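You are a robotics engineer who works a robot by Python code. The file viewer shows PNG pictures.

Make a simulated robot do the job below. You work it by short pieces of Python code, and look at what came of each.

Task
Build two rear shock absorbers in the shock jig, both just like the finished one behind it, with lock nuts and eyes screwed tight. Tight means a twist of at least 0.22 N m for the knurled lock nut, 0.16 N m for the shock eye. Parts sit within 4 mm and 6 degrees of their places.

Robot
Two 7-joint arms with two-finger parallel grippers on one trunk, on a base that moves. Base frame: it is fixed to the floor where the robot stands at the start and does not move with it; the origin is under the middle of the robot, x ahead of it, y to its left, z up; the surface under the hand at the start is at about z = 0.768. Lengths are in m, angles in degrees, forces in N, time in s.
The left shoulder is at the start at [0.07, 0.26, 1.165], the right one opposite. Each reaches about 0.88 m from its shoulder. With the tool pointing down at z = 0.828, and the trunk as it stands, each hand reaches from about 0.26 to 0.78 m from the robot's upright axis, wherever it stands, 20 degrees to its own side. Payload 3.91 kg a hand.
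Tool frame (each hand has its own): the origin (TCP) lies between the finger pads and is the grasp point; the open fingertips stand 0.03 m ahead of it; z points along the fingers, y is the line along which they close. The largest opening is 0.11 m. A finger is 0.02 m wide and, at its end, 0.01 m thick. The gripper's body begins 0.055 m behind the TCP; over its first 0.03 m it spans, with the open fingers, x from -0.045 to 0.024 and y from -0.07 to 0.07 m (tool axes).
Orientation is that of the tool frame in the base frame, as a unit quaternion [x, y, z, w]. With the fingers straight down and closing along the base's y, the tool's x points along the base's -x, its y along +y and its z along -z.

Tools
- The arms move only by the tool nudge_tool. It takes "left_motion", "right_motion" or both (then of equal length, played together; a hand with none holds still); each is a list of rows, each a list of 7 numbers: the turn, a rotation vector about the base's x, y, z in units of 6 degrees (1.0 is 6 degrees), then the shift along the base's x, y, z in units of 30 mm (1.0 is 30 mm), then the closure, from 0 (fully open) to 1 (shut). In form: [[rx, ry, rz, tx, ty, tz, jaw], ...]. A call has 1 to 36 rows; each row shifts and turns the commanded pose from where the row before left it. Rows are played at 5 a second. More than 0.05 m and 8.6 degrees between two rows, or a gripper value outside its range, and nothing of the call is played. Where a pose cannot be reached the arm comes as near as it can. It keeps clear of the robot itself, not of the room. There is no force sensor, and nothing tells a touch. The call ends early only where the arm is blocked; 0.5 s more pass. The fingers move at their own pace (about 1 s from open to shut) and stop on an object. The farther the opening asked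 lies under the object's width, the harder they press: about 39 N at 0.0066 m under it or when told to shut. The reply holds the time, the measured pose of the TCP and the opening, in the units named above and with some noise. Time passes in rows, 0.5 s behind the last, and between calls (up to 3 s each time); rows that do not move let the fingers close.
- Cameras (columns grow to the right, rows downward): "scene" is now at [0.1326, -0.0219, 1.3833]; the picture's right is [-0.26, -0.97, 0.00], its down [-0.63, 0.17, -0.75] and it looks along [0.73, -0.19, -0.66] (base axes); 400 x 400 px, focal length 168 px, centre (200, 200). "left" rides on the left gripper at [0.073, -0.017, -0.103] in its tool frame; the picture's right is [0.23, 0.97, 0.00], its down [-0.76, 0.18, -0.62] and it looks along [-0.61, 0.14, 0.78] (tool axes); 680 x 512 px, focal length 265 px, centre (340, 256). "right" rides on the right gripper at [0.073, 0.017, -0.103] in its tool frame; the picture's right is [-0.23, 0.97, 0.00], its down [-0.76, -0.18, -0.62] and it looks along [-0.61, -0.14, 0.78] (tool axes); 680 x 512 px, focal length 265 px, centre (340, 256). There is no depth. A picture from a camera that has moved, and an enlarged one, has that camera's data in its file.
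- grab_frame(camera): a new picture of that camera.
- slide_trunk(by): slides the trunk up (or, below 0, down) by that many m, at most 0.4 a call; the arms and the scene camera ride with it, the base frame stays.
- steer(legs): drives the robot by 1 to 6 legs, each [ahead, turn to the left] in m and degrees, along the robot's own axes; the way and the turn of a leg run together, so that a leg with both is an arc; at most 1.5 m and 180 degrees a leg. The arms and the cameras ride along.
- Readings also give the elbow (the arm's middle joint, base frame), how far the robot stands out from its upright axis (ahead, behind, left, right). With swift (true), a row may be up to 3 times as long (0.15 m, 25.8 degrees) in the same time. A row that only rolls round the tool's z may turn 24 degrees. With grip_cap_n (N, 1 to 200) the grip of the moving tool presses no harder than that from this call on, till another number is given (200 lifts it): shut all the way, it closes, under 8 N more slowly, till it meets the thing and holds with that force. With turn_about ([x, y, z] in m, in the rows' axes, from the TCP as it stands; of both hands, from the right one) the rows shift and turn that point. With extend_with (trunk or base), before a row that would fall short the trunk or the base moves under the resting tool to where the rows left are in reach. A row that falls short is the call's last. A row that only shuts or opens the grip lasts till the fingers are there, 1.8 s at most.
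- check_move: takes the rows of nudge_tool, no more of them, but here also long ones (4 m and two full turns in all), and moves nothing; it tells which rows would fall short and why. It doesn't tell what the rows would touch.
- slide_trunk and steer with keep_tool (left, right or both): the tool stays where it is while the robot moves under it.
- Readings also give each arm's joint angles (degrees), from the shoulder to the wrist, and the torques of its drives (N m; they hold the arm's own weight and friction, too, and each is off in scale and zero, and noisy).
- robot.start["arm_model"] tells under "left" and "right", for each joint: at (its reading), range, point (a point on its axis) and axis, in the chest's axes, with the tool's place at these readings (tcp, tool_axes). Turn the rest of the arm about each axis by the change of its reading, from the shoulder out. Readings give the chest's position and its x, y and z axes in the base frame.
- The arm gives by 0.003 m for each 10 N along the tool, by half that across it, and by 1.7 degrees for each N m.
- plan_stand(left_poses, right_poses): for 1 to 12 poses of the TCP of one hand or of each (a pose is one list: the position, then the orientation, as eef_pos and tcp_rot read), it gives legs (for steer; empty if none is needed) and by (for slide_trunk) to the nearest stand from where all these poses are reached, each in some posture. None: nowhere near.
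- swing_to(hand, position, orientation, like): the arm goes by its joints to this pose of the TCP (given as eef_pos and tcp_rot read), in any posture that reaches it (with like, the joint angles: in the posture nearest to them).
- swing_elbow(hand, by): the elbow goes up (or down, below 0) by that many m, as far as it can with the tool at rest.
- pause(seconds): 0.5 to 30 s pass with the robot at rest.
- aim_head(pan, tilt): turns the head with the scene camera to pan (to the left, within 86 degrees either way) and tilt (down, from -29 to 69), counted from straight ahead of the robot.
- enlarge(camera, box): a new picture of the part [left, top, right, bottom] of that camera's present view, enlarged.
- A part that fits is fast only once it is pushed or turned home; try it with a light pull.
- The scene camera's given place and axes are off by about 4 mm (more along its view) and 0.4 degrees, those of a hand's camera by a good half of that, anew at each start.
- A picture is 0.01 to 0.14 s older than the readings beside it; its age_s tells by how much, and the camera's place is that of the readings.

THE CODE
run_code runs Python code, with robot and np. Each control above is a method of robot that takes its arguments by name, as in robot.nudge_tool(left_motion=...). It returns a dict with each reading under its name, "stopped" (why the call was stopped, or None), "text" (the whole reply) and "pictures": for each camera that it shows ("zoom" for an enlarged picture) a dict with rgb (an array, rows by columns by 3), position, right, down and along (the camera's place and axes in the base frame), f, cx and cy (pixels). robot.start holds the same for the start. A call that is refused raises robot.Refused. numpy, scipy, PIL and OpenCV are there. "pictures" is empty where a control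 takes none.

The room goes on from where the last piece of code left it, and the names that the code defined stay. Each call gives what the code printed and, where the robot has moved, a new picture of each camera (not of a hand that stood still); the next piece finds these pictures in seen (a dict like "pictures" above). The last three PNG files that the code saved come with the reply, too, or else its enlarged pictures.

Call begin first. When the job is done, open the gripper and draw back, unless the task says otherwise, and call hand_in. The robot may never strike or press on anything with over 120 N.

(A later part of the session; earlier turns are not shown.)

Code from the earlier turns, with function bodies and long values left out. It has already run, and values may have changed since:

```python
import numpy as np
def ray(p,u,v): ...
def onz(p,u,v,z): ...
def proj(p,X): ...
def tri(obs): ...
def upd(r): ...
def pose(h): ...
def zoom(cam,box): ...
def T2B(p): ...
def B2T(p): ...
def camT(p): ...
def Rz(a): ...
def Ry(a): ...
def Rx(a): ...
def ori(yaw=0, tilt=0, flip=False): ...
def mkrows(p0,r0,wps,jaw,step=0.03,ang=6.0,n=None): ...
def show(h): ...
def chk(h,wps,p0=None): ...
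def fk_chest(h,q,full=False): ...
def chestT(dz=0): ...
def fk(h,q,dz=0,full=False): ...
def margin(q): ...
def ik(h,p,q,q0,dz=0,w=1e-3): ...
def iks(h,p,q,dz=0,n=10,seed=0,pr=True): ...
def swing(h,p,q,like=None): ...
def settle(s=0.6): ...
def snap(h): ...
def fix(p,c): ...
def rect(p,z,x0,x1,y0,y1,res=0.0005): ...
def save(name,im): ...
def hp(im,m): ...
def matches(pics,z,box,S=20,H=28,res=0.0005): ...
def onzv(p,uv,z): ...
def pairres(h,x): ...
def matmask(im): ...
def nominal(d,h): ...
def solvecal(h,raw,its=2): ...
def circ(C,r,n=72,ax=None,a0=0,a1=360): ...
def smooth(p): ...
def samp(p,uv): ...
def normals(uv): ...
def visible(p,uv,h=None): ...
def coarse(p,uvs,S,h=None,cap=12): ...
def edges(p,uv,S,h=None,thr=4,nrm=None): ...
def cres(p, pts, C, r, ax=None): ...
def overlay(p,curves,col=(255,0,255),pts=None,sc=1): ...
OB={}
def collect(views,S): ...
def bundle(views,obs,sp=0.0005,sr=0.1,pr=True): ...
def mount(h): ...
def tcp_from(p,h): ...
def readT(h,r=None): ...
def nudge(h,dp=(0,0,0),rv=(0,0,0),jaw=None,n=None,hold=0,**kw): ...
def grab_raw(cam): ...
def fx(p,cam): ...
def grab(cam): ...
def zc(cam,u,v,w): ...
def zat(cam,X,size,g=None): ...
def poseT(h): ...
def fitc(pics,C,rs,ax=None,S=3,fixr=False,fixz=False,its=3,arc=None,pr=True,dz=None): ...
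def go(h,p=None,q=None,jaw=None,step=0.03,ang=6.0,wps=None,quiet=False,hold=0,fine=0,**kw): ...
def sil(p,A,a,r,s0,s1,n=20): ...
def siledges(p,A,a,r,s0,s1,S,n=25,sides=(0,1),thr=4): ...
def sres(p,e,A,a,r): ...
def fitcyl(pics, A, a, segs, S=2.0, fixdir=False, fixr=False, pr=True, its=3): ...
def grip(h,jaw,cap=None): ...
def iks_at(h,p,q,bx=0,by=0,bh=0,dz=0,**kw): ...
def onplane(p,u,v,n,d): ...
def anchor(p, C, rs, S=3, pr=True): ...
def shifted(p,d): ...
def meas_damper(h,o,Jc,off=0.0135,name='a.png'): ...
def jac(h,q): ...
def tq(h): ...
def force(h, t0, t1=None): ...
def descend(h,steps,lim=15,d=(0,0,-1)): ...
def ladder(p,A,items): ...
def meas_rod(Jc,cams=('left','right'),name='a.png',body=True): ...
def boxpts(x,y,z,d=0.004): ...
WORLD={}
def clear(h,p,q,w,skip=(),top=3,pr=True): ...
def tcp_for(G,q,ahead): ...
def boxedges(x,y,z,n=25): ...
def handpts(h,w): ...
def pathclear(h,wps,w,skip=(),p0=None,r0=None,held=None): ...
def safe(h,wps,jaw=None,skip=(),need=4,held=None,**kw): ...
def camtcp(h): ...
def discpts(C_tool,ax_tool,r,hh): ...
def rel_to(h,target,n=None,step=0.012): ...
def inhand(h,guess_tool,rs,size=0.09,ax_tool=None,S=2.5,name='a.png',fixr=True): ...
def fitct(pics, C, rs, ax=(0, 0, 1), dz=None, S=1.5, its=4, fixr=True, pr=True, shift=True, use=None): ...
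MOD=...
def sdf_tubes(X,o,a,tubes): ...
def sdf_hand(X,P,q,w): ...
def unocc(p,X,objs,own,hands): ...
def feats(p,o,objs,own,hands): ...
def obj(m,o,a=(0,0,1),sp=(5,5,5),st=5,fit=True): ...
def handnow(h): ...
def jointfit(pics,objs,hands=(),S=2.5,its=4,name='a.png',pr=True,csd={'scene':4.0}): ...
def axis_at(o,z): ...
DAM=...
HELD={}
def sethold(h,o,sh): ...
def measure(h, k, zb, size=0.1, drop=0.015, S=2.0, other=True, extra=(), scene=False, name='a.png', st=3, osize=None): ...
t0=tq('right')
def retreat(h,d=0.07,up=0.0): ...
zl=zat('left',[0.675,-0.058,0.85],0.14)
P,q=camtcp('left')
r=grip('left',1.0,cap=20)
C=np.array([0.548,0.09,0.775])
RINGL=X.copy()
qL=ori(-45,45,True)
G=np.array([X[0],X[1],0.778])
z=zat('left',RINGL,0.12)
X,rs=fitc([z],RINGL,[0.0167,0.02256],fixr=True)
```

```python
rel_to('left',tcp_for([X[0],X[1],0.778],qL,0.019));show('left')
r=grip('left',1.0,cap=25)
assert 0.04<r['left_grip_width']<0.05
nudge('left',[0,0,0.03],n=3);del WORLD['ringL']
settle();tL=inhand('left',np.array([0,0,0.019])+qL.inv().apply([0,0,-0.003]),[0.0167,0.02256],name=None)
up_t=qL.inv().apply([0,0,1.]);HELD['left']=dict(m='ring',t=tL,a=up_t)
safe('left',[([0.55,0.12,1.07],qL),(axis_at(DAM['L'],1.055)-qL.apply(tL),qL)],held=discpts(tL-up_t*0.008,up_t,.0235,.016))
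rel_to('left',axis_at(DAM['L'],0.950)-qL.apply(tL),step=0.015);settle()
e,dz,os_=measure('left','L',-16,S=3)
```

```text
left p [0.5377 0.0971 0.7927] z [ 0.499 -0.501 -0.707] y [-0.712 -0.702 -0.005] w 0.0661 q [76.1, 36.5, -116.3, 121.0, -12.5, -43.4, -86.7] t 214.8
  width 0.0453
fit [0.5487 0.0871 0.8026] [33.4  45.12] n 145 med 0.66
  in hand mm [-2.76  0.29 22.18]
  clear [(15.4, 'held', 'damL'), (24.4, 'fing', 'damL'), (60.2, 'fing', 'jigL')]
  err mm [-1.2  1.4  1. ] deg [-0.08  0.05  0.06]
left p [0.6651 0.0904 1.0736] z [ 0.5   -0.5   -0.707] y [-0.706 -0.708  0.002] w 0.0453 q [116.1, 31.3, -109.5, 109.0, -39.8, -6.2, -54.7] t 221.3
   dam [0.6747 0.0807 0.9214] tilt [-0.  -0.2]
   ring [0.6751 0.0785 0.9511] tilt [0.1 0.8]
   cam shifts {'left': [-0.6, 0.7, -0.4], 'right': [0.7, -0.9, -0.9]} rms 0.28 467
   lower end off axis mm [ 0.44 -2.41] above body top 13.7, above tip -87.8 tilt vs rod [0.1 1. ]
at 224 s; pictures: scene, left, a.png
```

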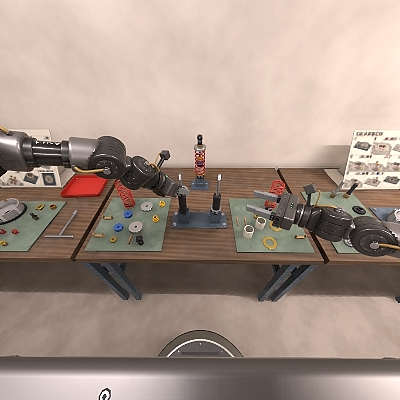

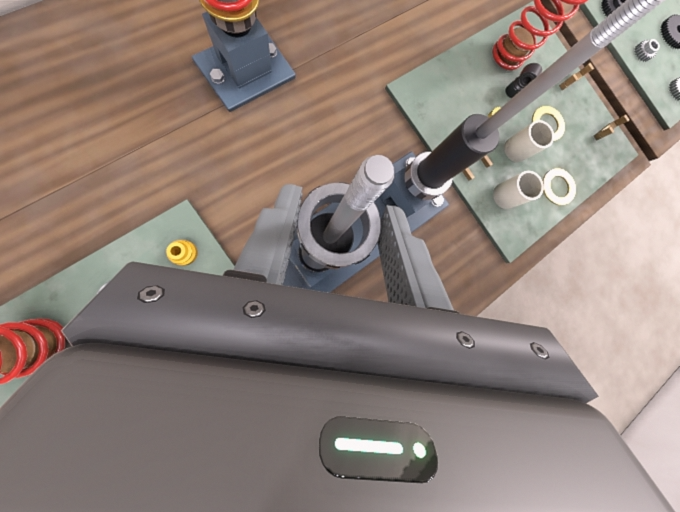

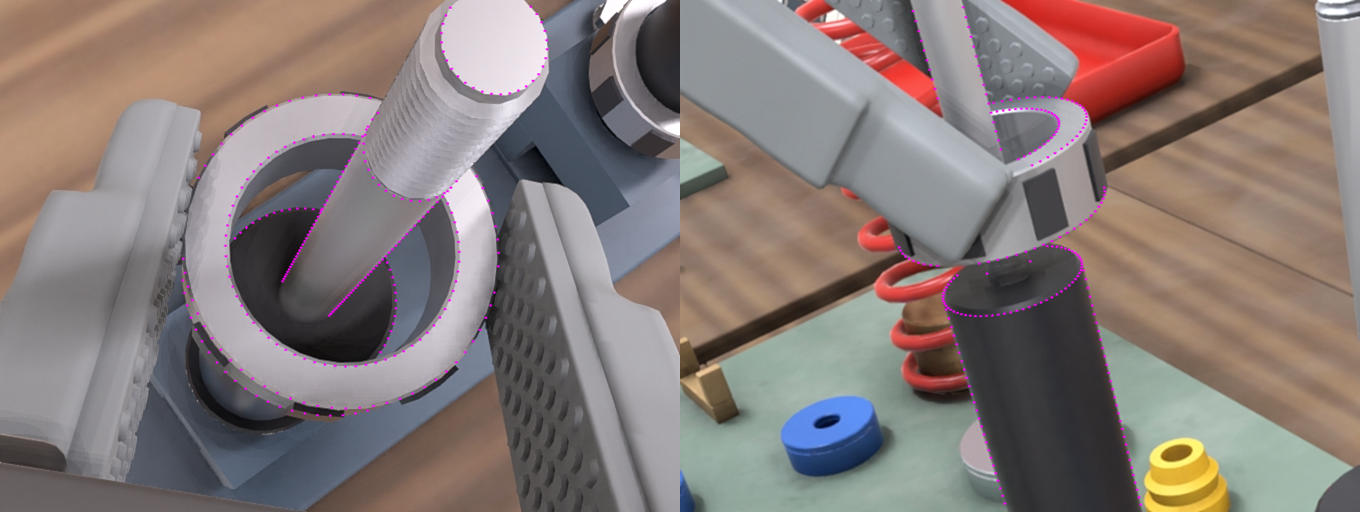

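```python
nudge('left',[-e[0],-e[1],-0.009],n=3);settle()
e,dz,os_=measure('left','L',-16)
if np.linalg.norm(e[:2])<0.001:
    t0=tq('left');nudge('left',[-e[0]*.7,-e[1]*.7,-0.011],n=4);print(force('left',t0)[:3])
    e,dz,os_=measure('left','L',-16)
```

```text
dam [0.6746 0.0804 0.9216] tilt [ 0.  -0.4]
   ring [0.6748 0.0805 0.9413] tilt [0.2 0.6]
   cam shifts {'left': [-0.8, 0.8, -0.7], 'right': [0.9, -0.8, -1.0]} rms 0.28 448
   lower end off axis mm [ 0.17 -0.02] above body top 3.7, above tip -97.8 tilt vs rod [0.1 1. ]
[-0.0564 -0.1506 -0.9778]
   dam [0.674  0.0817 0.9216] tilt [0.1 0.2]
   ring [0.6742 0.0814 0.9304] tilt [0.1 0.7]
   cam shifts {'left': [-0.0, 0.4, -0.6], 'right': [0.1, -0.6, -1.5]} rms 0.28 433
   lower end off axis mm [ 0.18 -0.43] above body top -7.2, above tip -108.7 tilt vs rod [0.1 0.5]
at 227 s; pictures: scene, left, a.png
```

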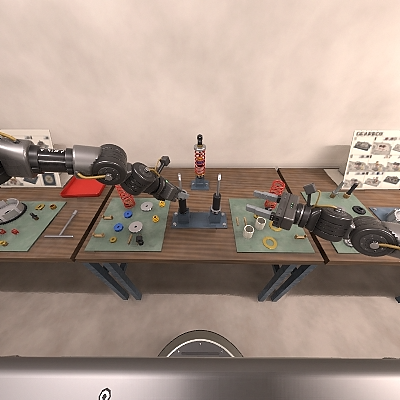

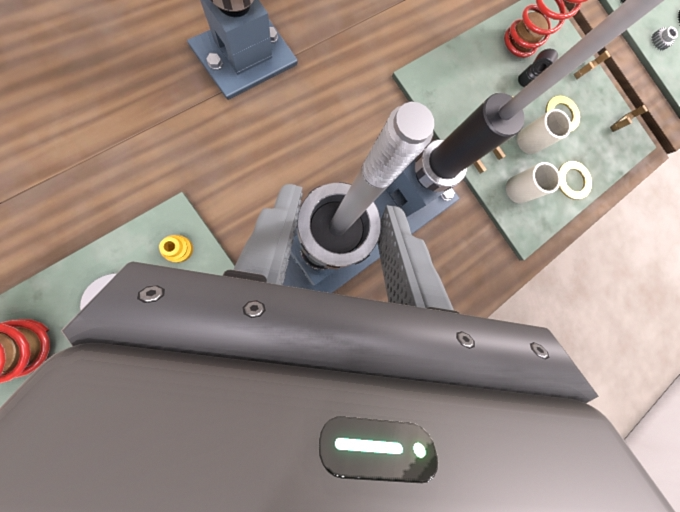

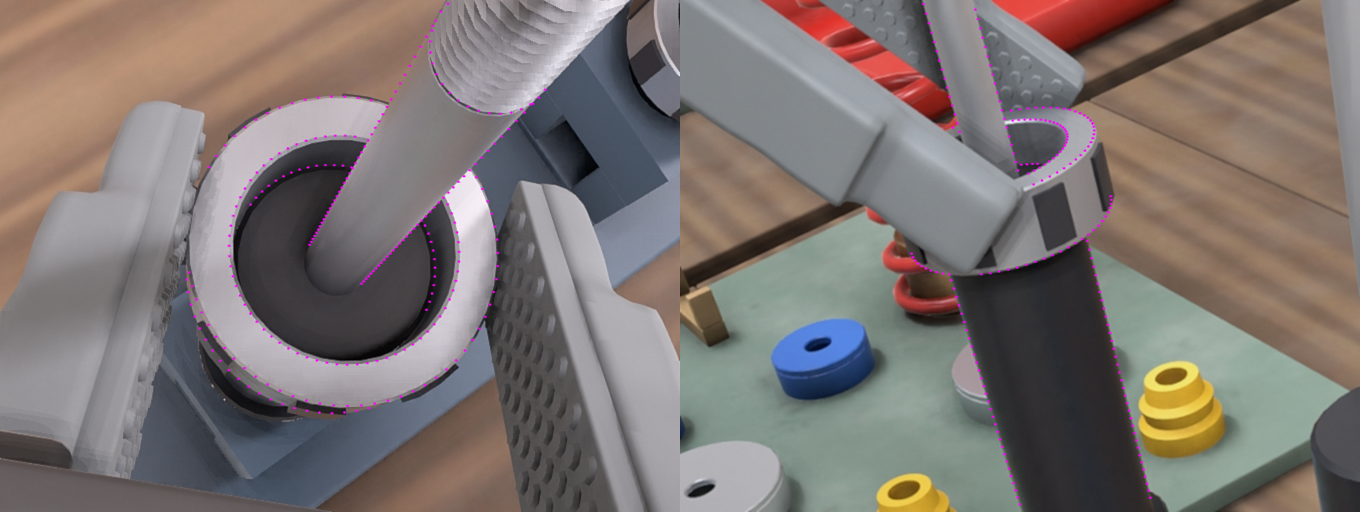

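```python
t0=tq('left')
for i in range(3):
    nudge('left',[0.0001,0.0001,-0.0265],n=4);print(force('left',t0)[:3],poseT('left')[0])
grip('left',0.42);retreat('left');WORLD['damL'].append((.675,.082,.0235,.85))
safe('left',[([0.56,0.20,1.0],ori(-60,85,True))],quiet=True);settle()
os_,sh=jointfit([zat('left',[0.675,0.082,0.87],0.16),zat('right',[0.675,0.082,0.86],0.14)],[DAM['L'],obj('ring',[0.675,0.082,0.8495])],hands=[handnow('right'),handnow('left')],name='b.png')
C=OB['w1'];q=ori(0,0,True)
safe('right',[([0.55,-0.26,0.98],ori(20,30,True)),([C[0],C[1],0.93],q),([C[0],C[1],0.83],q)],jaw=0.36);settle()
z=zat('right',C,0.11);X,rs=fitc([z],C,[0.0166,0.02758],fixr=True);save('a.png',overlay(z,[circ(X,r_) for r_ in rs]))
pathclear('right',[([X[0],X[1],0.797],q)],0.07,skip=['w1'])
```

```text
[-2.284   2.144   2.6779] [0.6663 0.0912 0.9217]
[-1.2503  0.2229  0.2974] [0.6665 0.0891 0.8942]
[-4.8025  2.4987  1.8056] [0.6663 0.0902 0.8676]
  width 0.0639
  clear [(38.5, 'fing', 'damL'), (97.4, 'body', 'damL'), (153.3, 'wrist', 'damL')]
   dam [0.6742 0.0805 0.9217] tilt [ 0.  -0.1]
   ring [0.6745 0.0806 0.8503] tilt [ 0.3 -0.1]
   cam shifts {'left': [-0.5, 0.6, -1.2], 'right': [0.5, -0.4, -0.9]} rms 0.29 401
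  clear [(26.0, 'fing', 'sl1'), (30.6, 'fing', 'w1'), (53.1, 'fing', 'sl2')]
  err mm [0.5 0.6 1.6] deg [-0.24  0.09 -0.2 ]
right p [ 0.5567 -0.2765  0.8316] z [-0.002 -0.004 -1.   ] y [-0.003 -1.     0.004] w 0.0708 q [97.5, 37.2, -117.2, 107.0, -66.9, -0.7, -21.1] t 240.5
fit [ 0.5566 -0.2789  0.7707] [33.2  55.16] n 113 med 0.69
  clear [(20.8, 'fing', 'sl1'), (42.9, 'body', 'sl1'), (46.6, 'fing', 'w2')]
at 241 s; pictures: scene, right, left, b.png, a.png
```

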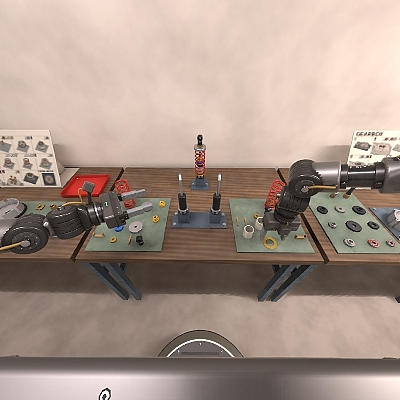

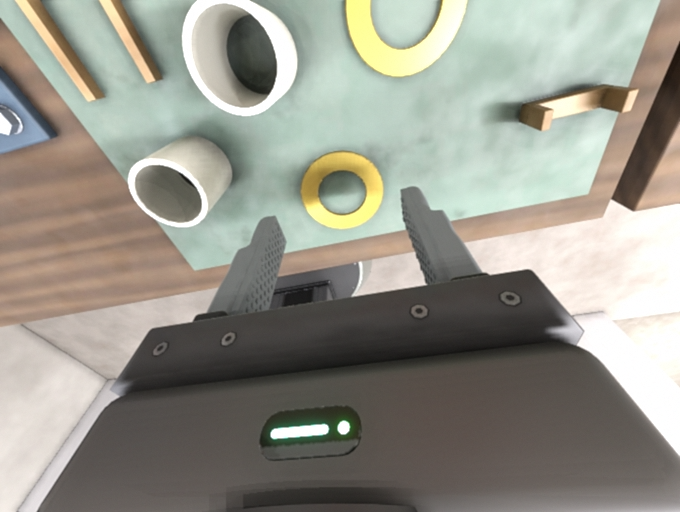

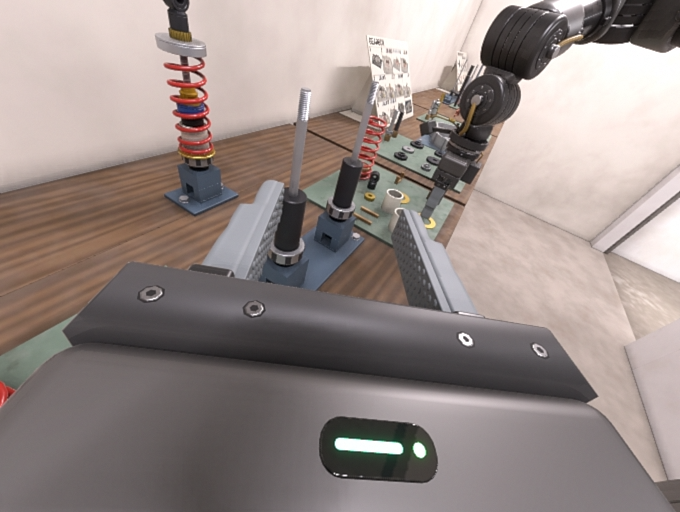

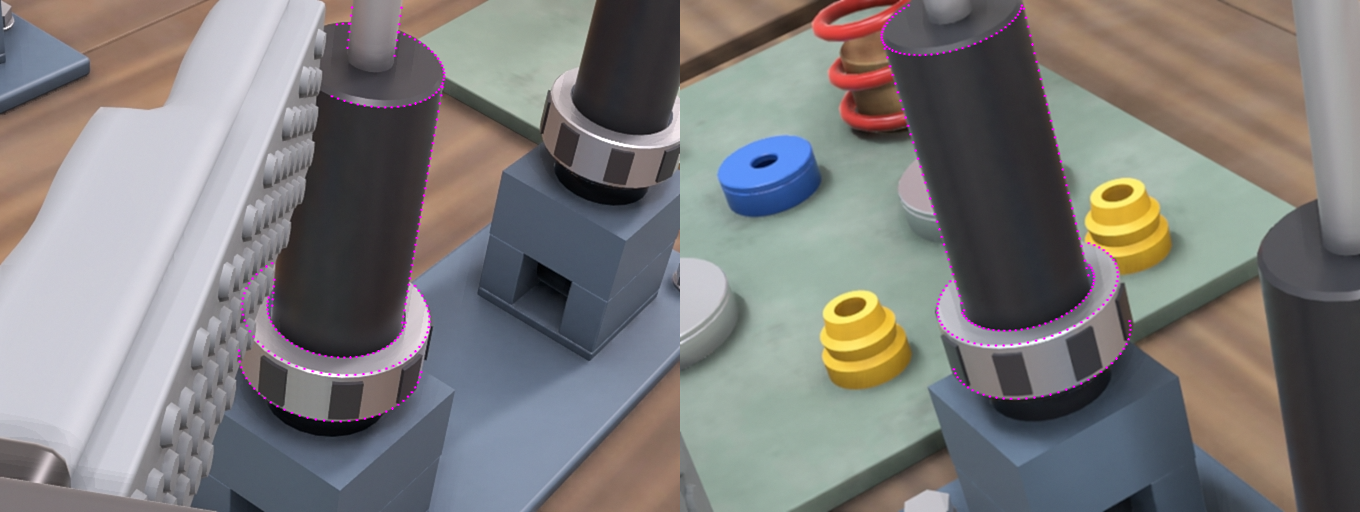

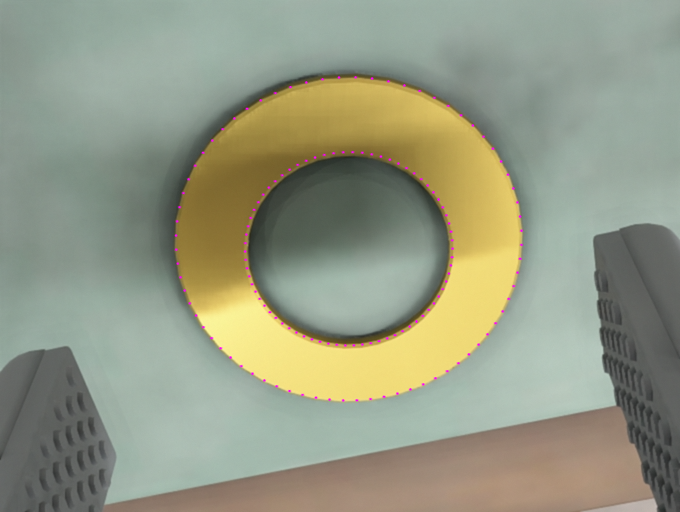

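```python
P,q=camtcp('right');nudge('right',[X[0]-P[0],X[1]-P[1],0.808-poseT('right')[0][2]],[0.24,0,0.2],n=4);show('right')
descend('right',[0.004,0.003,0.002,0.002,0.002],lim=6)
z=zat('right',X,0.11);X2,rs=fitc([z],X,[0.0166,0.02758],fixr=True);P,q=camtcp('right');print(q.inv().apply(X2-P)*1000)
```

```text
right p [ 0.5566 -0.2792  0.808 ] z [-0.    -0.005 -1.   ] y [-0.005 -1.     0.005] w 0.0708 q [94.7, 37.1, -117.8, 105.4, -65.2, -2.9, -22.7] t 242.3
 cmd 4.0 moved [-1.2  0.1 -4.1] z 0.8039 F [0. 0. 0.] w 0.0708
 cmd 7.0 moved [-0.5  0.9 -6.8] z 0.8012 F [-1.   1.5 -1. ] w 0.0708
 cmd 9.0 moved [-0.6  0.1 -8.4] z 0.7996 F [-1.5  1.   0. ] w 0.0708
 cmd 11.0 moved [-1.   0.1 -9.8] z 0.7982 F [-1.8  1.2 -2.9] w 0.0706
 cmd 13.0 moved [ -1.9   1.3 -10.8] z 0.7972 F [-2.6  1.2 -6.8] w 0.0703
fit [ 0.5546 -0.2775  0.7687] [33.2  55.16] n 109 med 0.64
[ 0.785  -0.4513 28.1995]
at 245 s; pictures: scene, right, 664_zoom.png
```

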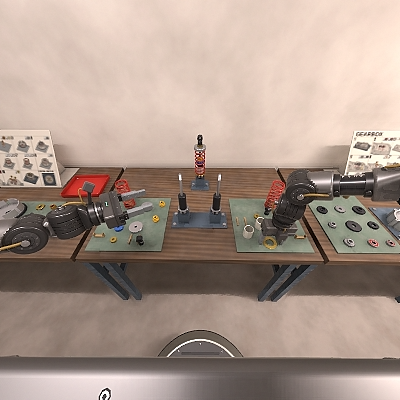

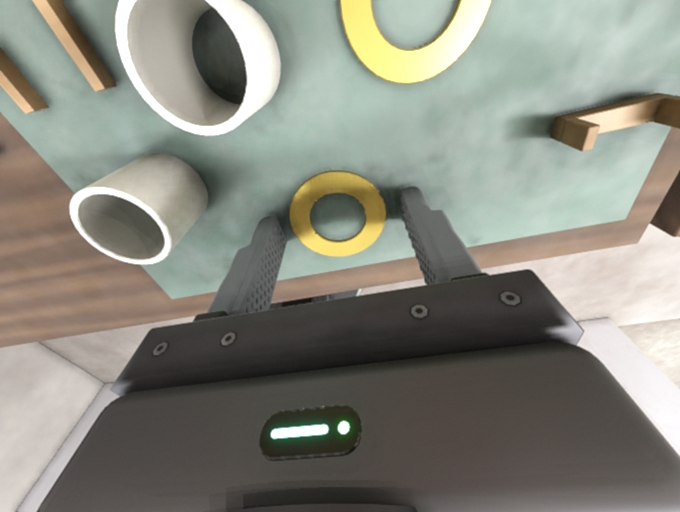

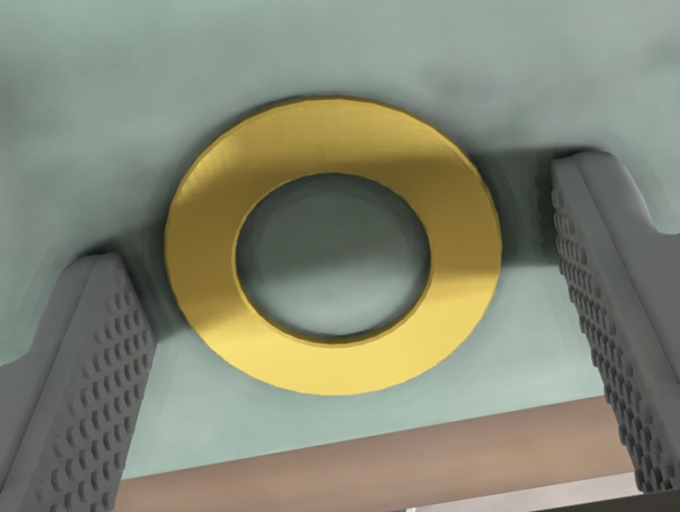

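```python
nudge('right',[0,0,0.0012],n=1)
r=grip('right',1.0,cap=15)
nudge('right',[0,0,0.02],n=4);settle();show('right')
tW=inhand('right',[0,0,0.028],[0.0166,0.02758],size=0.11)
```

```text
width 0.0551
right p [ 0.5552 -0.2792  0.8139] z [-0.001  0.003 -1.   ] y [-0.002 -1.    -0.003] w 0.0551 q [95.2, 37.7, -117.0, 105.9, -65.8, -2.4, -22.7] t 248.8
fit [ 0.554  -0.2796  0.7849] [33.2  55.16] n 107 med 0.55
  in hand mm [ 0.13  0.43 29.05]
at 249 s; pictures: scene, right, a.png
```

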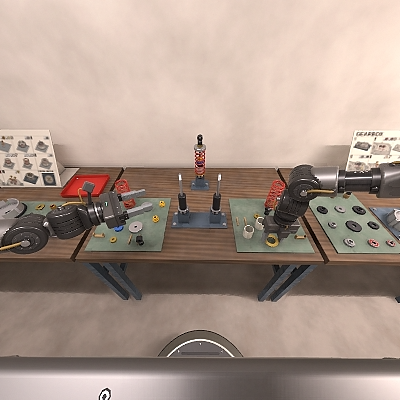

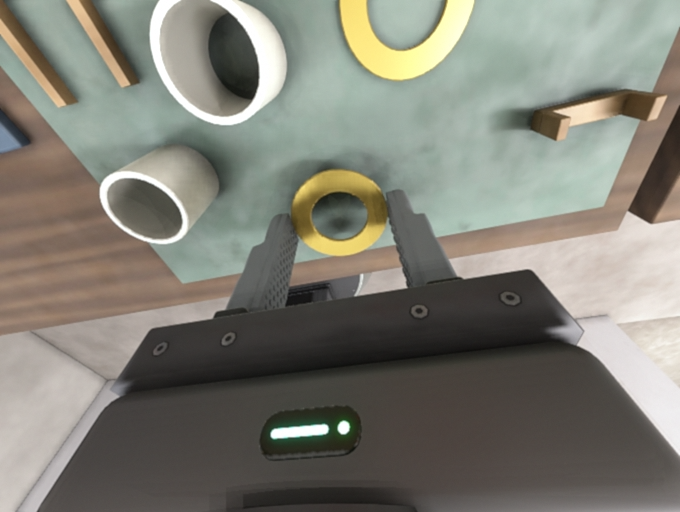

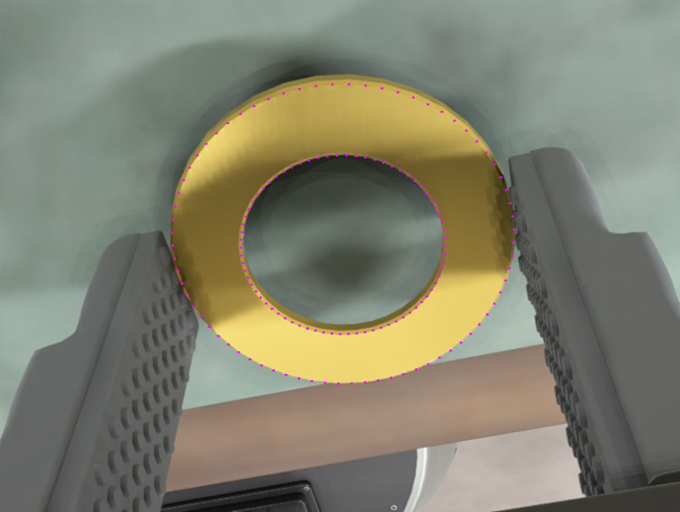

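```python
MOD['w']=dict(tubes=[(16.5,27.6,-2,0)],circ=[(16.6,0),(27.58,0)],sil=[])
MOD['sl']=dict(tubes=[(16.3,19.2,-40,0)],circ=[(16.25,0),(19.2,0),(19.2,-40)],sil=[(19.2,-38,-2)])
del WORLD['w1'];S1c=OB['sl1'].copy();q=ori(0,0,True)
nudge('right',[0,0,0.045],n=4)
safe('right',[([S1c[0],S1c[1],0.856],q)],held=discpts([0,0,.03],[0,0,1],.028,.003));settle()
def over(h,model,C,size=0.11,S=2.5):
    H=HELD[h];P,q=camtcp(h);X=P+q.apply(H['t'])
    os_,sh=jointfit([zat(h,(X+C)/2,size)],[obj(model,C,st=0.1,sp=(4,4,0.7)),obj(H['m'],X,q.apply(H['a']),st=2,sp=(2,2,1))],hands=[handnow(h)],S=S)
    d=os_[1]['o']-os_[0]['o'];print('   held - target mm',(d*1000).round(2));return d,os_
HELD['right']=dict(m='w',t=np.array([0.0001,0.0004,0.0285]),a=np.array([0,0,-1.]))
d,os_=over('right','sl',S1c)
```

```text
clear [(16.2, 'held', 'sl1'), (17.7, 'fing', 'sl1'), (24.4, 'held', 'sl2')]
  err mm [ 1.4 -0.5 -0.1] deg [ 0.08 -0.02 -0.22]
right p [ 0.5953 -0.1936  0.8559] z [ 0.     0.001 -1.   ] y [-0.004 -1.    -0.001] w 0.0551 q [98.2, 24.7, -113.3, 97.6, -69.3, 4.8, -17.1] t 251.3
   sl [ 0.5929 -0.1942  0.8076] tilt [0. 0.]
   w [ 0.5951 -0.1943  0.8278] tilt [-0.7  0.8]
   cam shifts {'right': [-0.1, 0.0, 0.3]} rms 0.28 203
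   held - target mm [ 2.14 -0.09 20.23]
at 252 s; pictures: scene, right, a.png
```

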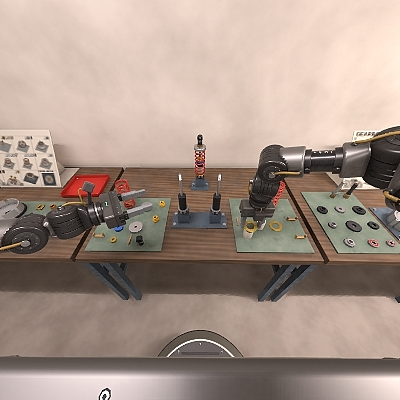

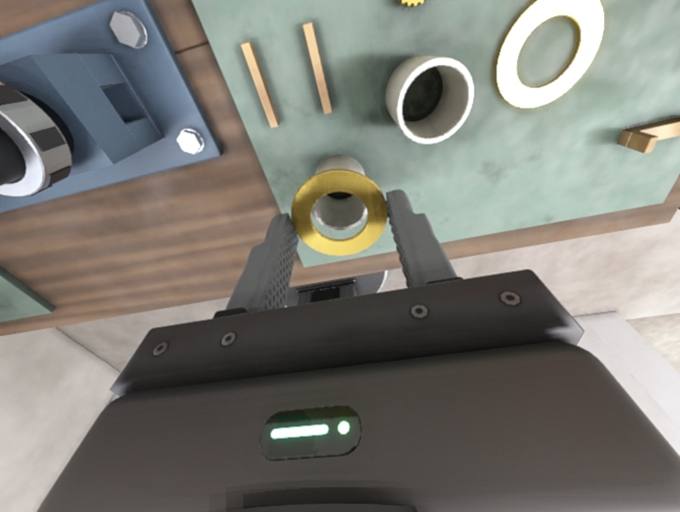

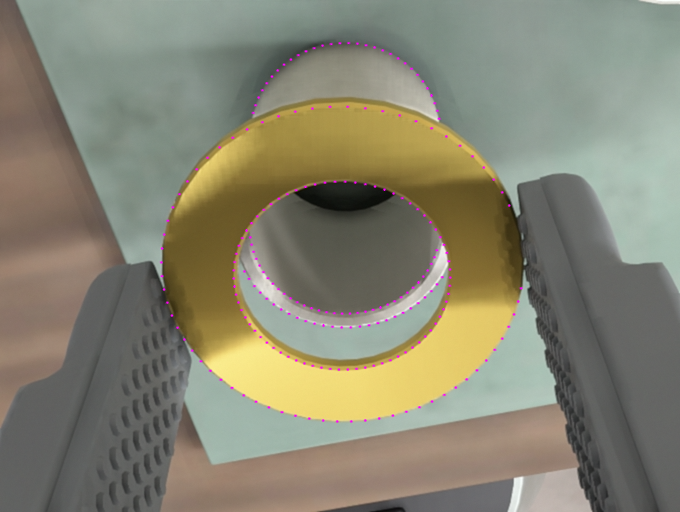

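```python
nudge('right',[-d[0],-d[1],-(d[2]-0.003)],n=4);settle()
d,os_=over('right','sl',S1c,S=1.5)
assert np.linalg.norm(d[:2])<0.002 and d[2]<0.005
grip('right',0.36);nudge('right',[0,0,0.04],n=4)
W=os_[1]['o']-[0,0,d[2]-0.002];WORLD['w']=[(W[0],W[1],.0276,.811)]
for yaw in(10,20,30,40):
    q=ori(yaw,45,True);print(yaw,end='');clear('right',tcp_for(W-[0,0,.001],q,0.016),q,0.07,skip=['w'])
qW=ori(20,45,True)
safe('right',[([0.58,-0.20,0.90],ori(10,20,True)),(tcp_for(W+[0,0,0.04],qW,0.016),qW)],skip=['w']);settle()
z=zat('right',W,0.11);X,rs=fitc([z],W,[0.0166,0.02758],fixr=True);save('a.png',overlay(z,[circ(X,r_) for r_ in rs]))
```

```text
sl [ 0.5934 -0.1944  0.8091] tilt [-0.  0.]
   w [ 0.5924 -0.1938  0.811 ] tilt [-1.   0.4]
   cam shifts {'right': [-0.1, 0.1, -1.3]} rms 0.33 189
   held - target mm [-1.04  0.63  1.9 ]
  width 0.07
10   tip 25.2 [(8.0, 'fing', 'sl2'), (15.1, 'fing', 'sl1'), (48.3, 'fing', 'sticks')]
20   tip 25.2 [(7.2, 'fing', 'sl2'), (15.4, 'fing', 'sl1'), (43.3, 'fing', 'sticks')]
30   tip 25.2 [(9.4, 'fing', 'sl2'), (15.3, 'fing', 'sl1'), (38.6, 'fing', 'sticks')]
40   tip 25.2 [(5.4, 'fing', 'sl2'), (15.1, 'fing', 'sl1'), (34.1, 'fing', 'sticks')]
  clear [(28.3, 'fing', 'sl2'), (29.4, 'fing', 'sl1'), (69.7, 'wrist', 'damR')]
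  err mm [-1.   0.6 -0.3] deg [-0.1   0.17 -0.5 ]
right p [ 0.5808 -0.197   0.8621] z [ 0.664  0.235 -0.71 ] y [ 0.334 -0.943  0.001] w 0.07 q [86.1, 45.1, -110.6, 127.7, -39.1, -52.5, -48.9] t 258.0
fit [ 0.5927 -0.1936  0.8117] [33.2  55.16] n 134 med 0.74
at 259 s; pictures: scene, right, a.png
```

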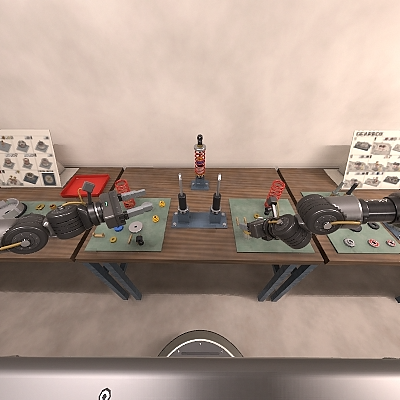

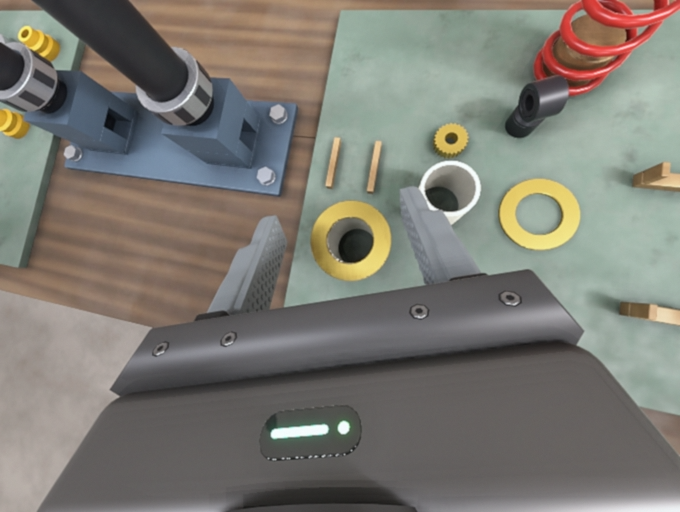

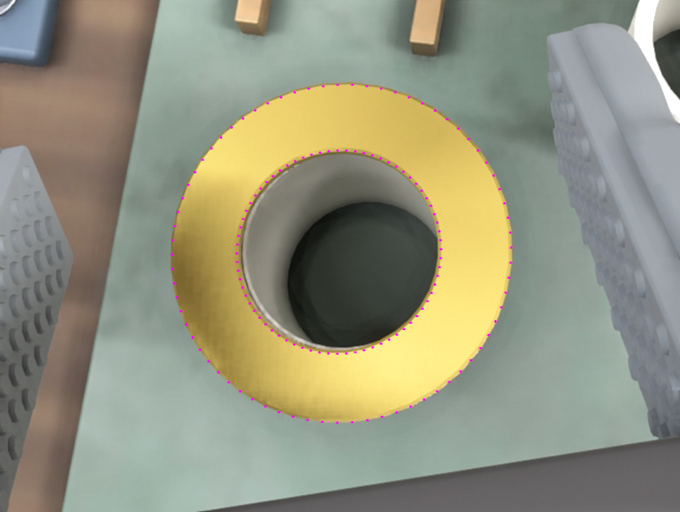

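```python
safe('left',[([0.65,0.25,1.0],ori(-80,85,True))],quiet=True)
rel_to('right',tcp_for([X[0],X[1],0.8125],qW,0.019));show('right')
r=grip('right',1.0,cap=25)
assert 0.05<r['right_grip_width']<0.058
nudge('right',[0,0,0.03],n=4);del WORLD['w']
settle();tW=inhand('right',np.array([0,0,0.019])+qW.inv().apply([0,0,-0.002]),[0.0166,0.02758],name='b.png',size=0.11)
up_t=qW.inv().apply([0,0,1.]);HELD['right']=dict(m='w',t=tW,a=up_t)
q=ori(25,45,True)
safe('right',[([0.58,-0.19,1.07],q),([0.60,0.03,1.07],q),(axis_at(DAM['L'],1.045)-q.apply(tW),q)],held=discpts(tW,up_t,.028,.003))
rel_to('right',axis_at(DAM['L'],0.937)-q.apply(tW),step=0.015);settle()
e,dz,os_=measure('right','L',-2,S=3,size=0.11)
```

```text
clear [(70.2, 'wrist', 'sprL'), (70.9, 'body', 'sprL'), (191.2, 'body', 'mat')]
right p [ 0.5827 -0.1978  0.8261] z [ 0.663  0.239 -0.709] y [ 0.335 -0.942 -0.004] w 0.07 q [79.7, 46.3, -111.1, 124.1, -27.7, -53.6, -61.1] t 261.1
  width 0.0535
fit [ 0.5947 -0.1941  0.8396] [33.2  55.16] n 127 med 0.72
  in hand mm [-1.48  0.25 19.14]
  clear [(22.5, 'fing', 'damL'), (23.6, 'held', 'damL'), (32.8, 'fing', 'sl1')]
  err mm [-1.4 -0.2  0.6] deg [-0.09  0.    0.27]
right p [0.6612 0.0767 1.0602] z [ 0.639  0.301 -0.708] y [ 0.427 -0.904  0.001] w 0.0534 q [114.1, 0.4, -104.3, 95.4, -59.2, -20.0, -19.3] t 268.6
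   dam [0.6747 0.0808 0.9214] tilt [ 0.1 -0.4]
   w [0.6752 0.0825 0.9385] tilt [-0.1  0.2]
   cam shifts {'left': [0.3, -0.5, -1.5], 'right': [-0.4, 0.6, 0.2]} rms 0.28 409
   lower end off axis mm [0.51 1.77] above body top 15.1, above tip -86.4 tilt vs rod [-0.2  0.6]
at 271 s; pictures: scene, right, left, b.png, a.png
```

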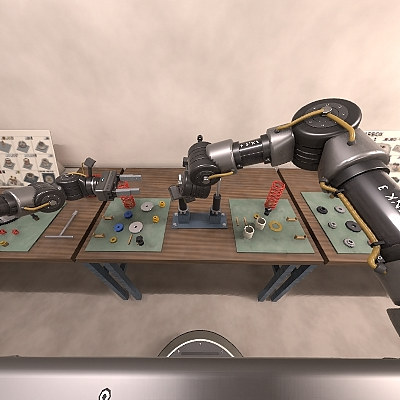

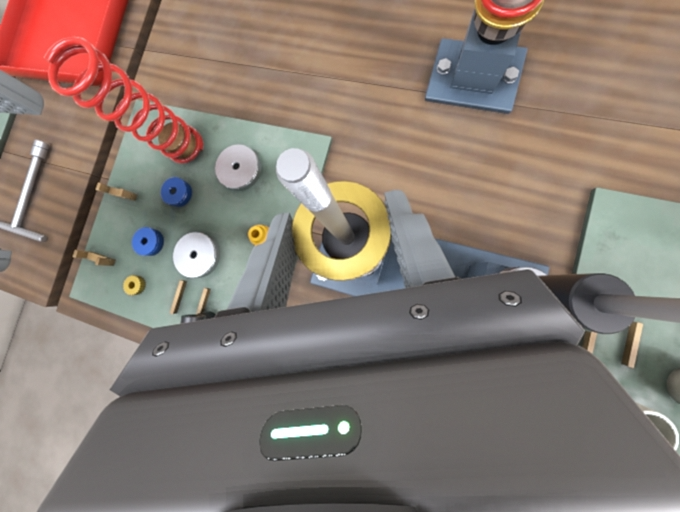

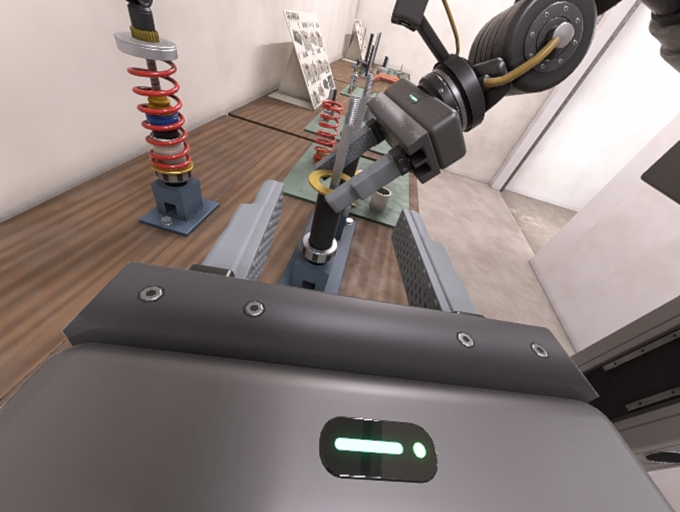

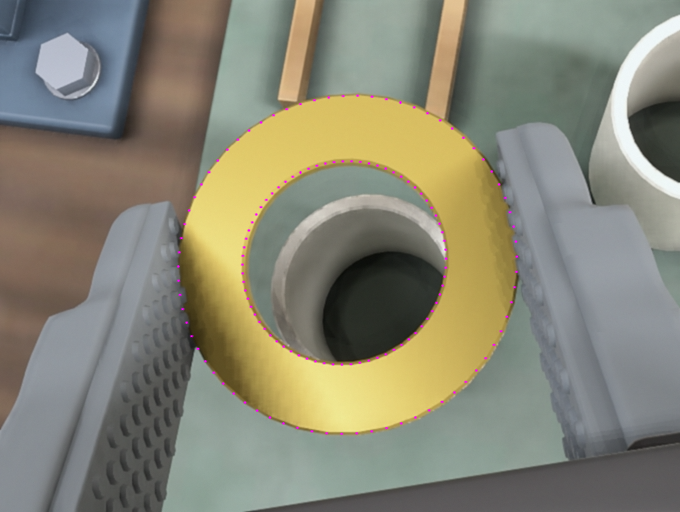

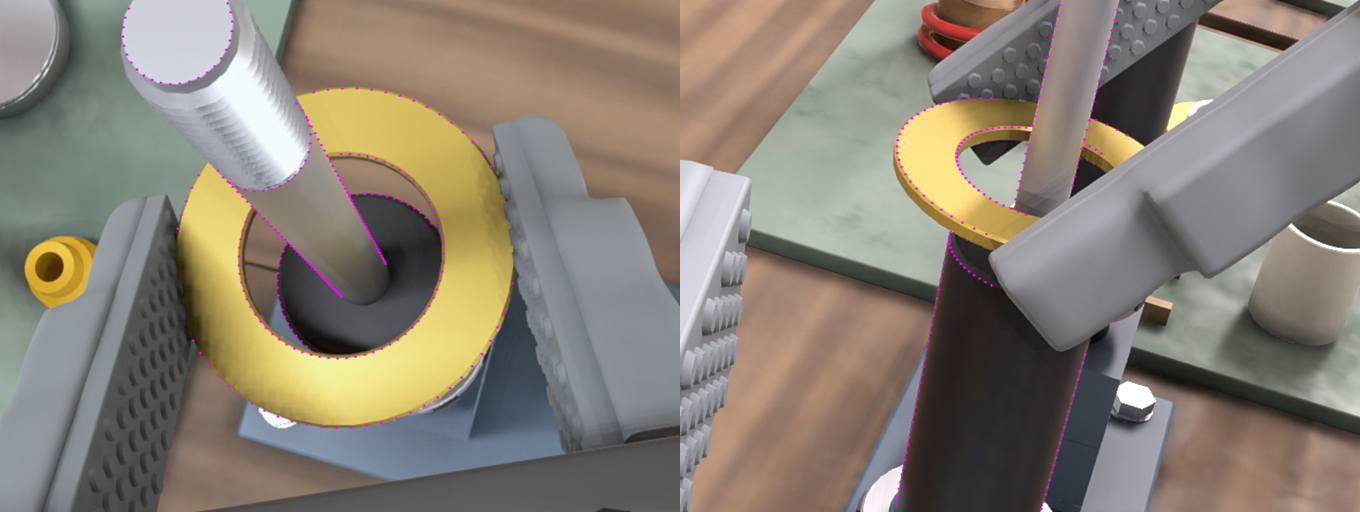

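```python
MOD['w']=dict(tubes=[(16.4,27.6,-3,0)],circ=[(16.6,0),(27.58,0),(27.58,-2.8)],sil=[])
def centre(h,k,zb,e,dz,level,tol=0.0007,tries=4,size=0.11,**kw):
    # bring the part's lower end to `level` above the body top, on the axis
    for i in range(tries):
        if dz-level<0.005:
            nudge(h,[-e[0],-e[1],0.006],n=2);nudge(h,[0,0,level-dz-0.006],n=2)
        else: nudge(h,[-e[0],-e[1],level-dz],n=max(2,int((dz-level)/0.004)))
        settle();e,dz,os_=measure(h,k,zb,size=size,**kw)
        if np.linalg.norm(e[:2])<tol: return e,dz,True
    return e,dz,False
e,dz,ok=centre('right','L',-3,e,dz,0.004,tol=0.0008)
if ok:
    t0=tq('right');nudge('right',[-e[0]*.7,-e[1]*.7,-dz-0.008],n=4);print(force('right',t0)[:3])
    e,dz,os_=measure('right','L',-3,size=0.11)
```

```text
dam [0.6749 0.0805 0.9216] tilt [ 0.1 -0.4]
   w [0.6748 0.0815 0.9262] tilt [-0.2  0.3]
   cam shifts {'left': [0.5, -0.6, -1.2], 'right': [-0.5, 0.6, -0.8]} rms 0.29 400
   lower end off axis mm [-0.1   0.95] above body top 1.6, above tip -99.9 tilt vs rod [-0.4  0.7]
   dam [0.6748 0.0803 0.9215] tilt [ 0.1 -0.2]
   w [0.6742 0.0797 0.9288] tilt [-0.3 -0.9]
   cam shifts {'left': [0.5, -0.6, -1.6], 'right': [-0.4, 0.6, 0.1]} rms 0.3 442
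   lower end off axis mm [-0.62 -0.52] above body top 4.3, above tip -97.2 tilt vs rod [-0.4 -0.7]
   dam [0.6745 0.081  0.9215] tilt [ 0.1 -0.2]
   w [0.674  0.0813 0.9284] tilt [-0.2  0.1]
   cam shifts {'left': [0.2, -0.3, -1.7], 'right': [-0.1, 0.2, -0.0]} rms 0.3 421
   lower end off axis mm [-0.5   0.32] above body top 3.9, above tip -97.6 tilt vs rod [-0.3  0.3]
[-0.5367 -0.0528 -1.9218]
   dam [0.6743 0.0801 0.9212] tilt [ 0.1 -0.6]
   w [0.6745 0.0797 0.9172] tilt [ 0.3 -0. ]
   cam shifts {'left': [-0.2, -0.3, -1.7], 'right': [0.2, 0.4, 1.0]} rms 0.29 423
   lower end off axis mm [ 0.21 -0.51] above body top -7.1, above tip -108.6 tilt vs rod [0.2 0.6]
at 278 s; pictures: scene, right, a.png
```

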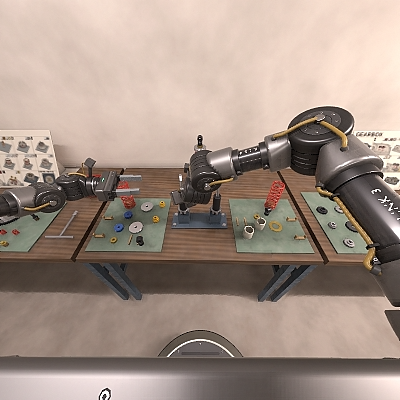

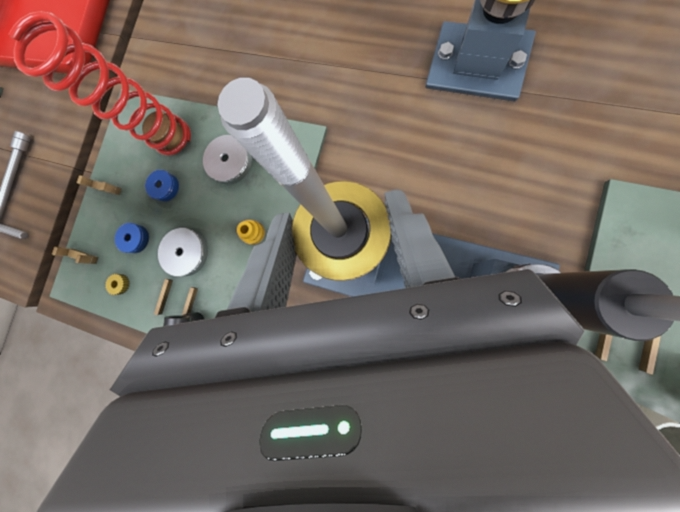

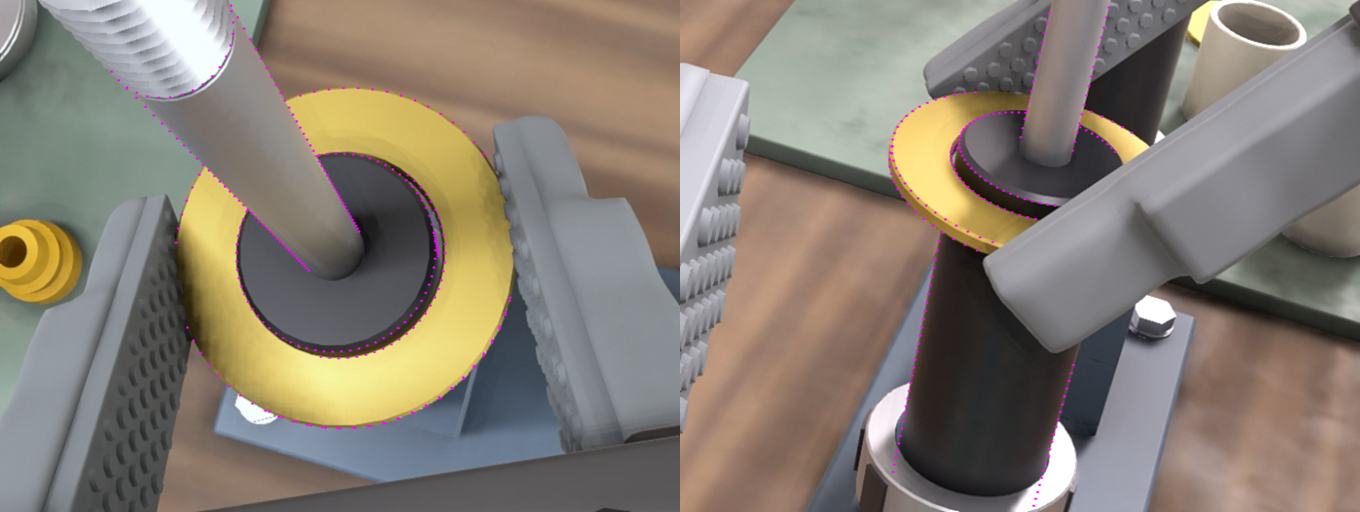

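```python
P,q=poseT('right');pathclear('right',[(P+[0,0.001,-0.063],None)],0.07,skip=['damL'])
t0=tq('right')
for i in range(3):
    nudge('right',[0,0.0004,-0.021],n=4);print(force('right',t0)[:3],poseT('right')[0])
grip('right',0.36);retreat('right');WORLD['damL'].append((.675,.082,.028,.854))
C=OB['w2'];q=ori(90,0,True)
safe('right',[([0.56,0.0,1.0],ori(25,45,True)),([0.55,-0.22,1.0],ori(45,30,True)),([C[0],C[1],0.97],q),([C[0],C[1],0.83],q)],jaw=0.36);settle()
os_,sh=jointfit([zat('left',[0.675,0.082,0.86],0.14)],[DAM['L'],obj('w',[0.675,0.082,0.853],sp=(1,1,3))],hands=[handnow('left')],name='b.png')
z=zat('right',C,0.11);X,rs=fitc([z],C,[0.0166,0.02758],fixr=True);save('a.png',overlay(z,[circ(X,r_) for r_ in rs]))
pathclear('right',[([X[0],X[1],0.797],q)],0.07,skip=['w2'])
```

```text
clear [(13.6, 'cam', 'damL'), (16.6, 'fing', 'jigL'), (18.5, 'body', 'damL')]
[ 1.1359  2.7235 -1.9074] [0.6649 0.0743 0.9089]
[-2.4952 -0.6374  3.3946] [0.6634 0.0755 0.8871]
[-4.8165 -0.4546  2.2276] [0.6648 0.0751 0.8667]
  width 0.0703
  clear [(24.2, 'body', 'sprR'), (30.6, 'fing', 'w2'), (38.2, 'fing', 'damL')]
  err mm [ 1.4 -0.6 -1.2] deg [-0.23  0.1  -0.42]
right p [ 0.6422 -0.3276  0.8288] z [-0.002 -0.004 -1.   ] y [ 1.    -0.007 -0.002] w 0.0703 q [98.0, 33.7, -123.3, 83.1, -62.2, 9.9, -129.3] t 289.9
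   dam [0.6746 0.079  0.9212] tilt [-0.1 -0.8]
   w [0.6748 0.0817 0.8535] tilt [ 0.1 -1.2]
   cam shifts {'left': [0.1, 0.3, -0.7]} rms 0.3 214
fit [ 0.6407 -0.3292  0.7694] [33.2  55.16] n 147 med 0.75
  clear [(24.1, 'body', 'sprR'), (40.8, 'fing', 'cradles'), (41.1, 'fing', 'sprR')]
at 290 s; pictures: scene, right, b.png, a.png
```

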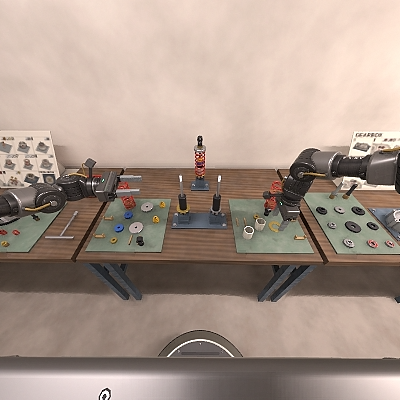

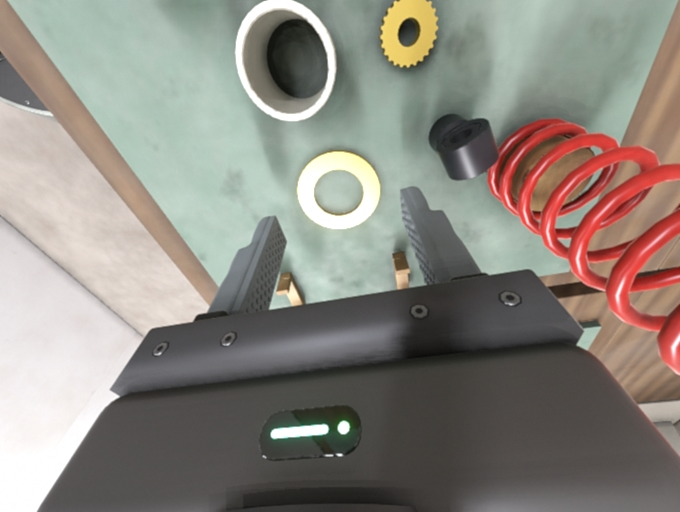

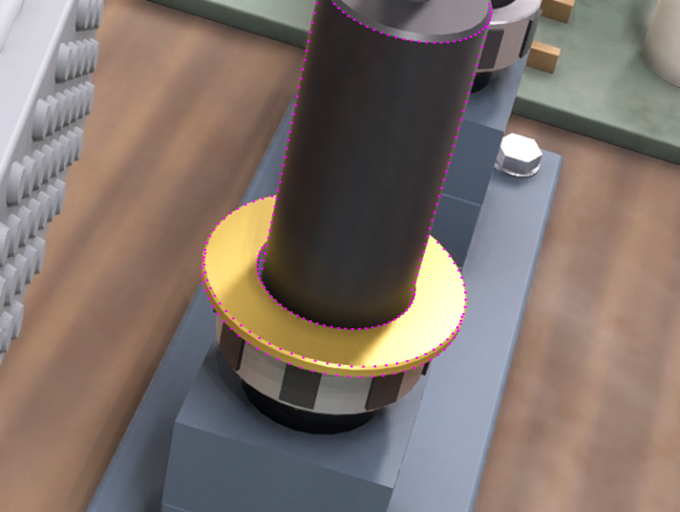

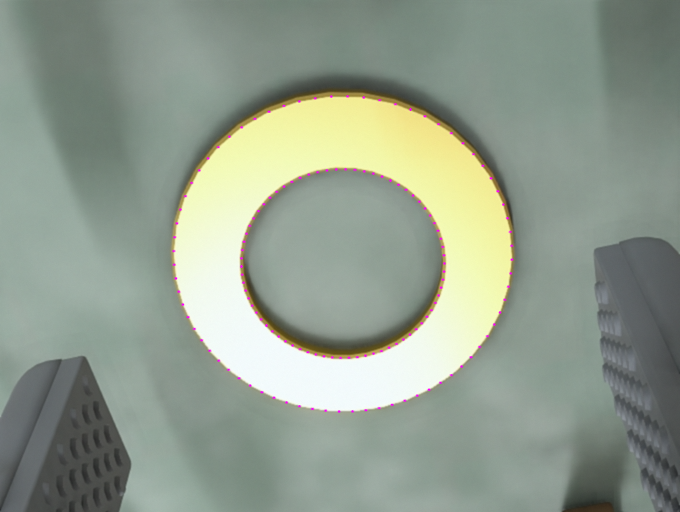

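```python
P,q=camtcp('right');nudge('right',[X[0]-P[0],X[1]-P[1],0.808-poseT('right')[0][2]],[0.2,0,0.3],n=4);show('right')
descend('right',[0.004,0.003,0.002,0.002,0.0015],lim=5)
nudge('right',[0,0,0.001],n=1)
r=grip('right',1.0,cap=15)
nudge('right',[0,0,0.02],n=4);settle();show('right')
tW=inhand('right',[0,0,0.028],[0.0166,0.02758],size=0.11,name='b.png')
assert abs(tW[2]-0.028)<0.003 and r['right_grip_width']>0.05
del WORLD['w2'];nudge('right',[0,0,0.045],n=4)
q=ori(30,0,True)
safe('right',[([0.60,-0.26,0.862],ori(60,0,True)),([0.593,-0.194,0.856],q)],held=discpts([0,0,.03],[0,0,1],.028,.003));settle()
HELD['right']=dict(m='w',t=tW,a=np.array([0,0,-1.]))
d,os_=over('right','sl',np.array([0.593,-0.194,0.808]))
```

```text
right p [ 0.6404 -0.3281  0.8088] z [ 0.    -0.004 -1.   ] y [1.    0.001 0.   ] w 0.0703 q [95.7, 33.4, -123.6, 82.1, -60.4, 8.6, -130.1] t 291.7
 cmd 4.0 moved [ 0.4  0.3 -5.5] z 0.8034 F [0. 0. 0.] w 0.0703
 cmd 7.0 moved [ 1.   0.9 -8.5] z 0.8003 F [ 0.4  0.1 -0.3] w 0.0703
 cmd 9.0 moved [  1.2   0.7 -10.6] z 0.7983 F [ 0.1 -1.4 -0.5] w 0.0703
 cmd 11.0 moved [  0.1   0.3 -10.9] z 0.7979 F [-0.6 -0.7 -2.1] w 0.0703
 cmd 12.5 moved [  0.1   0.3 -10.9] z 0.7979 F [ 2.2 -0.7 -5. ] w 0.0703
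  width 0.0552
right p [ 0.6406 -0.327   0.8168] z [-0.002  0.001 -1.   ] y [ 1.     0.002 -0.002] w 0.0552 q [96.5, 33.7, -123.1, 82.6, -61.2, 9.0, -130.0] t 297.9
fit [ 0.6408 -0.3285  0.788 ] [33.2  55.16] n 145 med 0.66
  in hand mm [-1.19  0.35 28.99]
  clear [(16.6, 'held', 'sl1'), (18.1, 'fing', 'sl1'), (18.7, 'held', 'sl2')]
  err mm [-0.5  1.9 -0.3] deg [-0.35 -0.08  0.13]
right p [ 0.5925 -0.1921  0.8557] z [ 0.001 -0.006 -1.   ] y [ 0.502 -0.865  0.006] w 0.0552 q [98.0, 24.5, -113.0, 98.4, -69.8, 4.1, -46.6] t 301.9
   sl [ 0.5929 -0.1934  0.808 ] tilt [-0. -0.]
   w [ 0.5917 -0.1926  0.8281] tilt [-1.3 -0.3]
   cam shifts {'right': [-0.1, -0.1, -0.7]} rms 0.31 245
   held - target mm [-1.22  0.83 20.07]
at 302 s; pictures: scene, right, b.png, a.png
```

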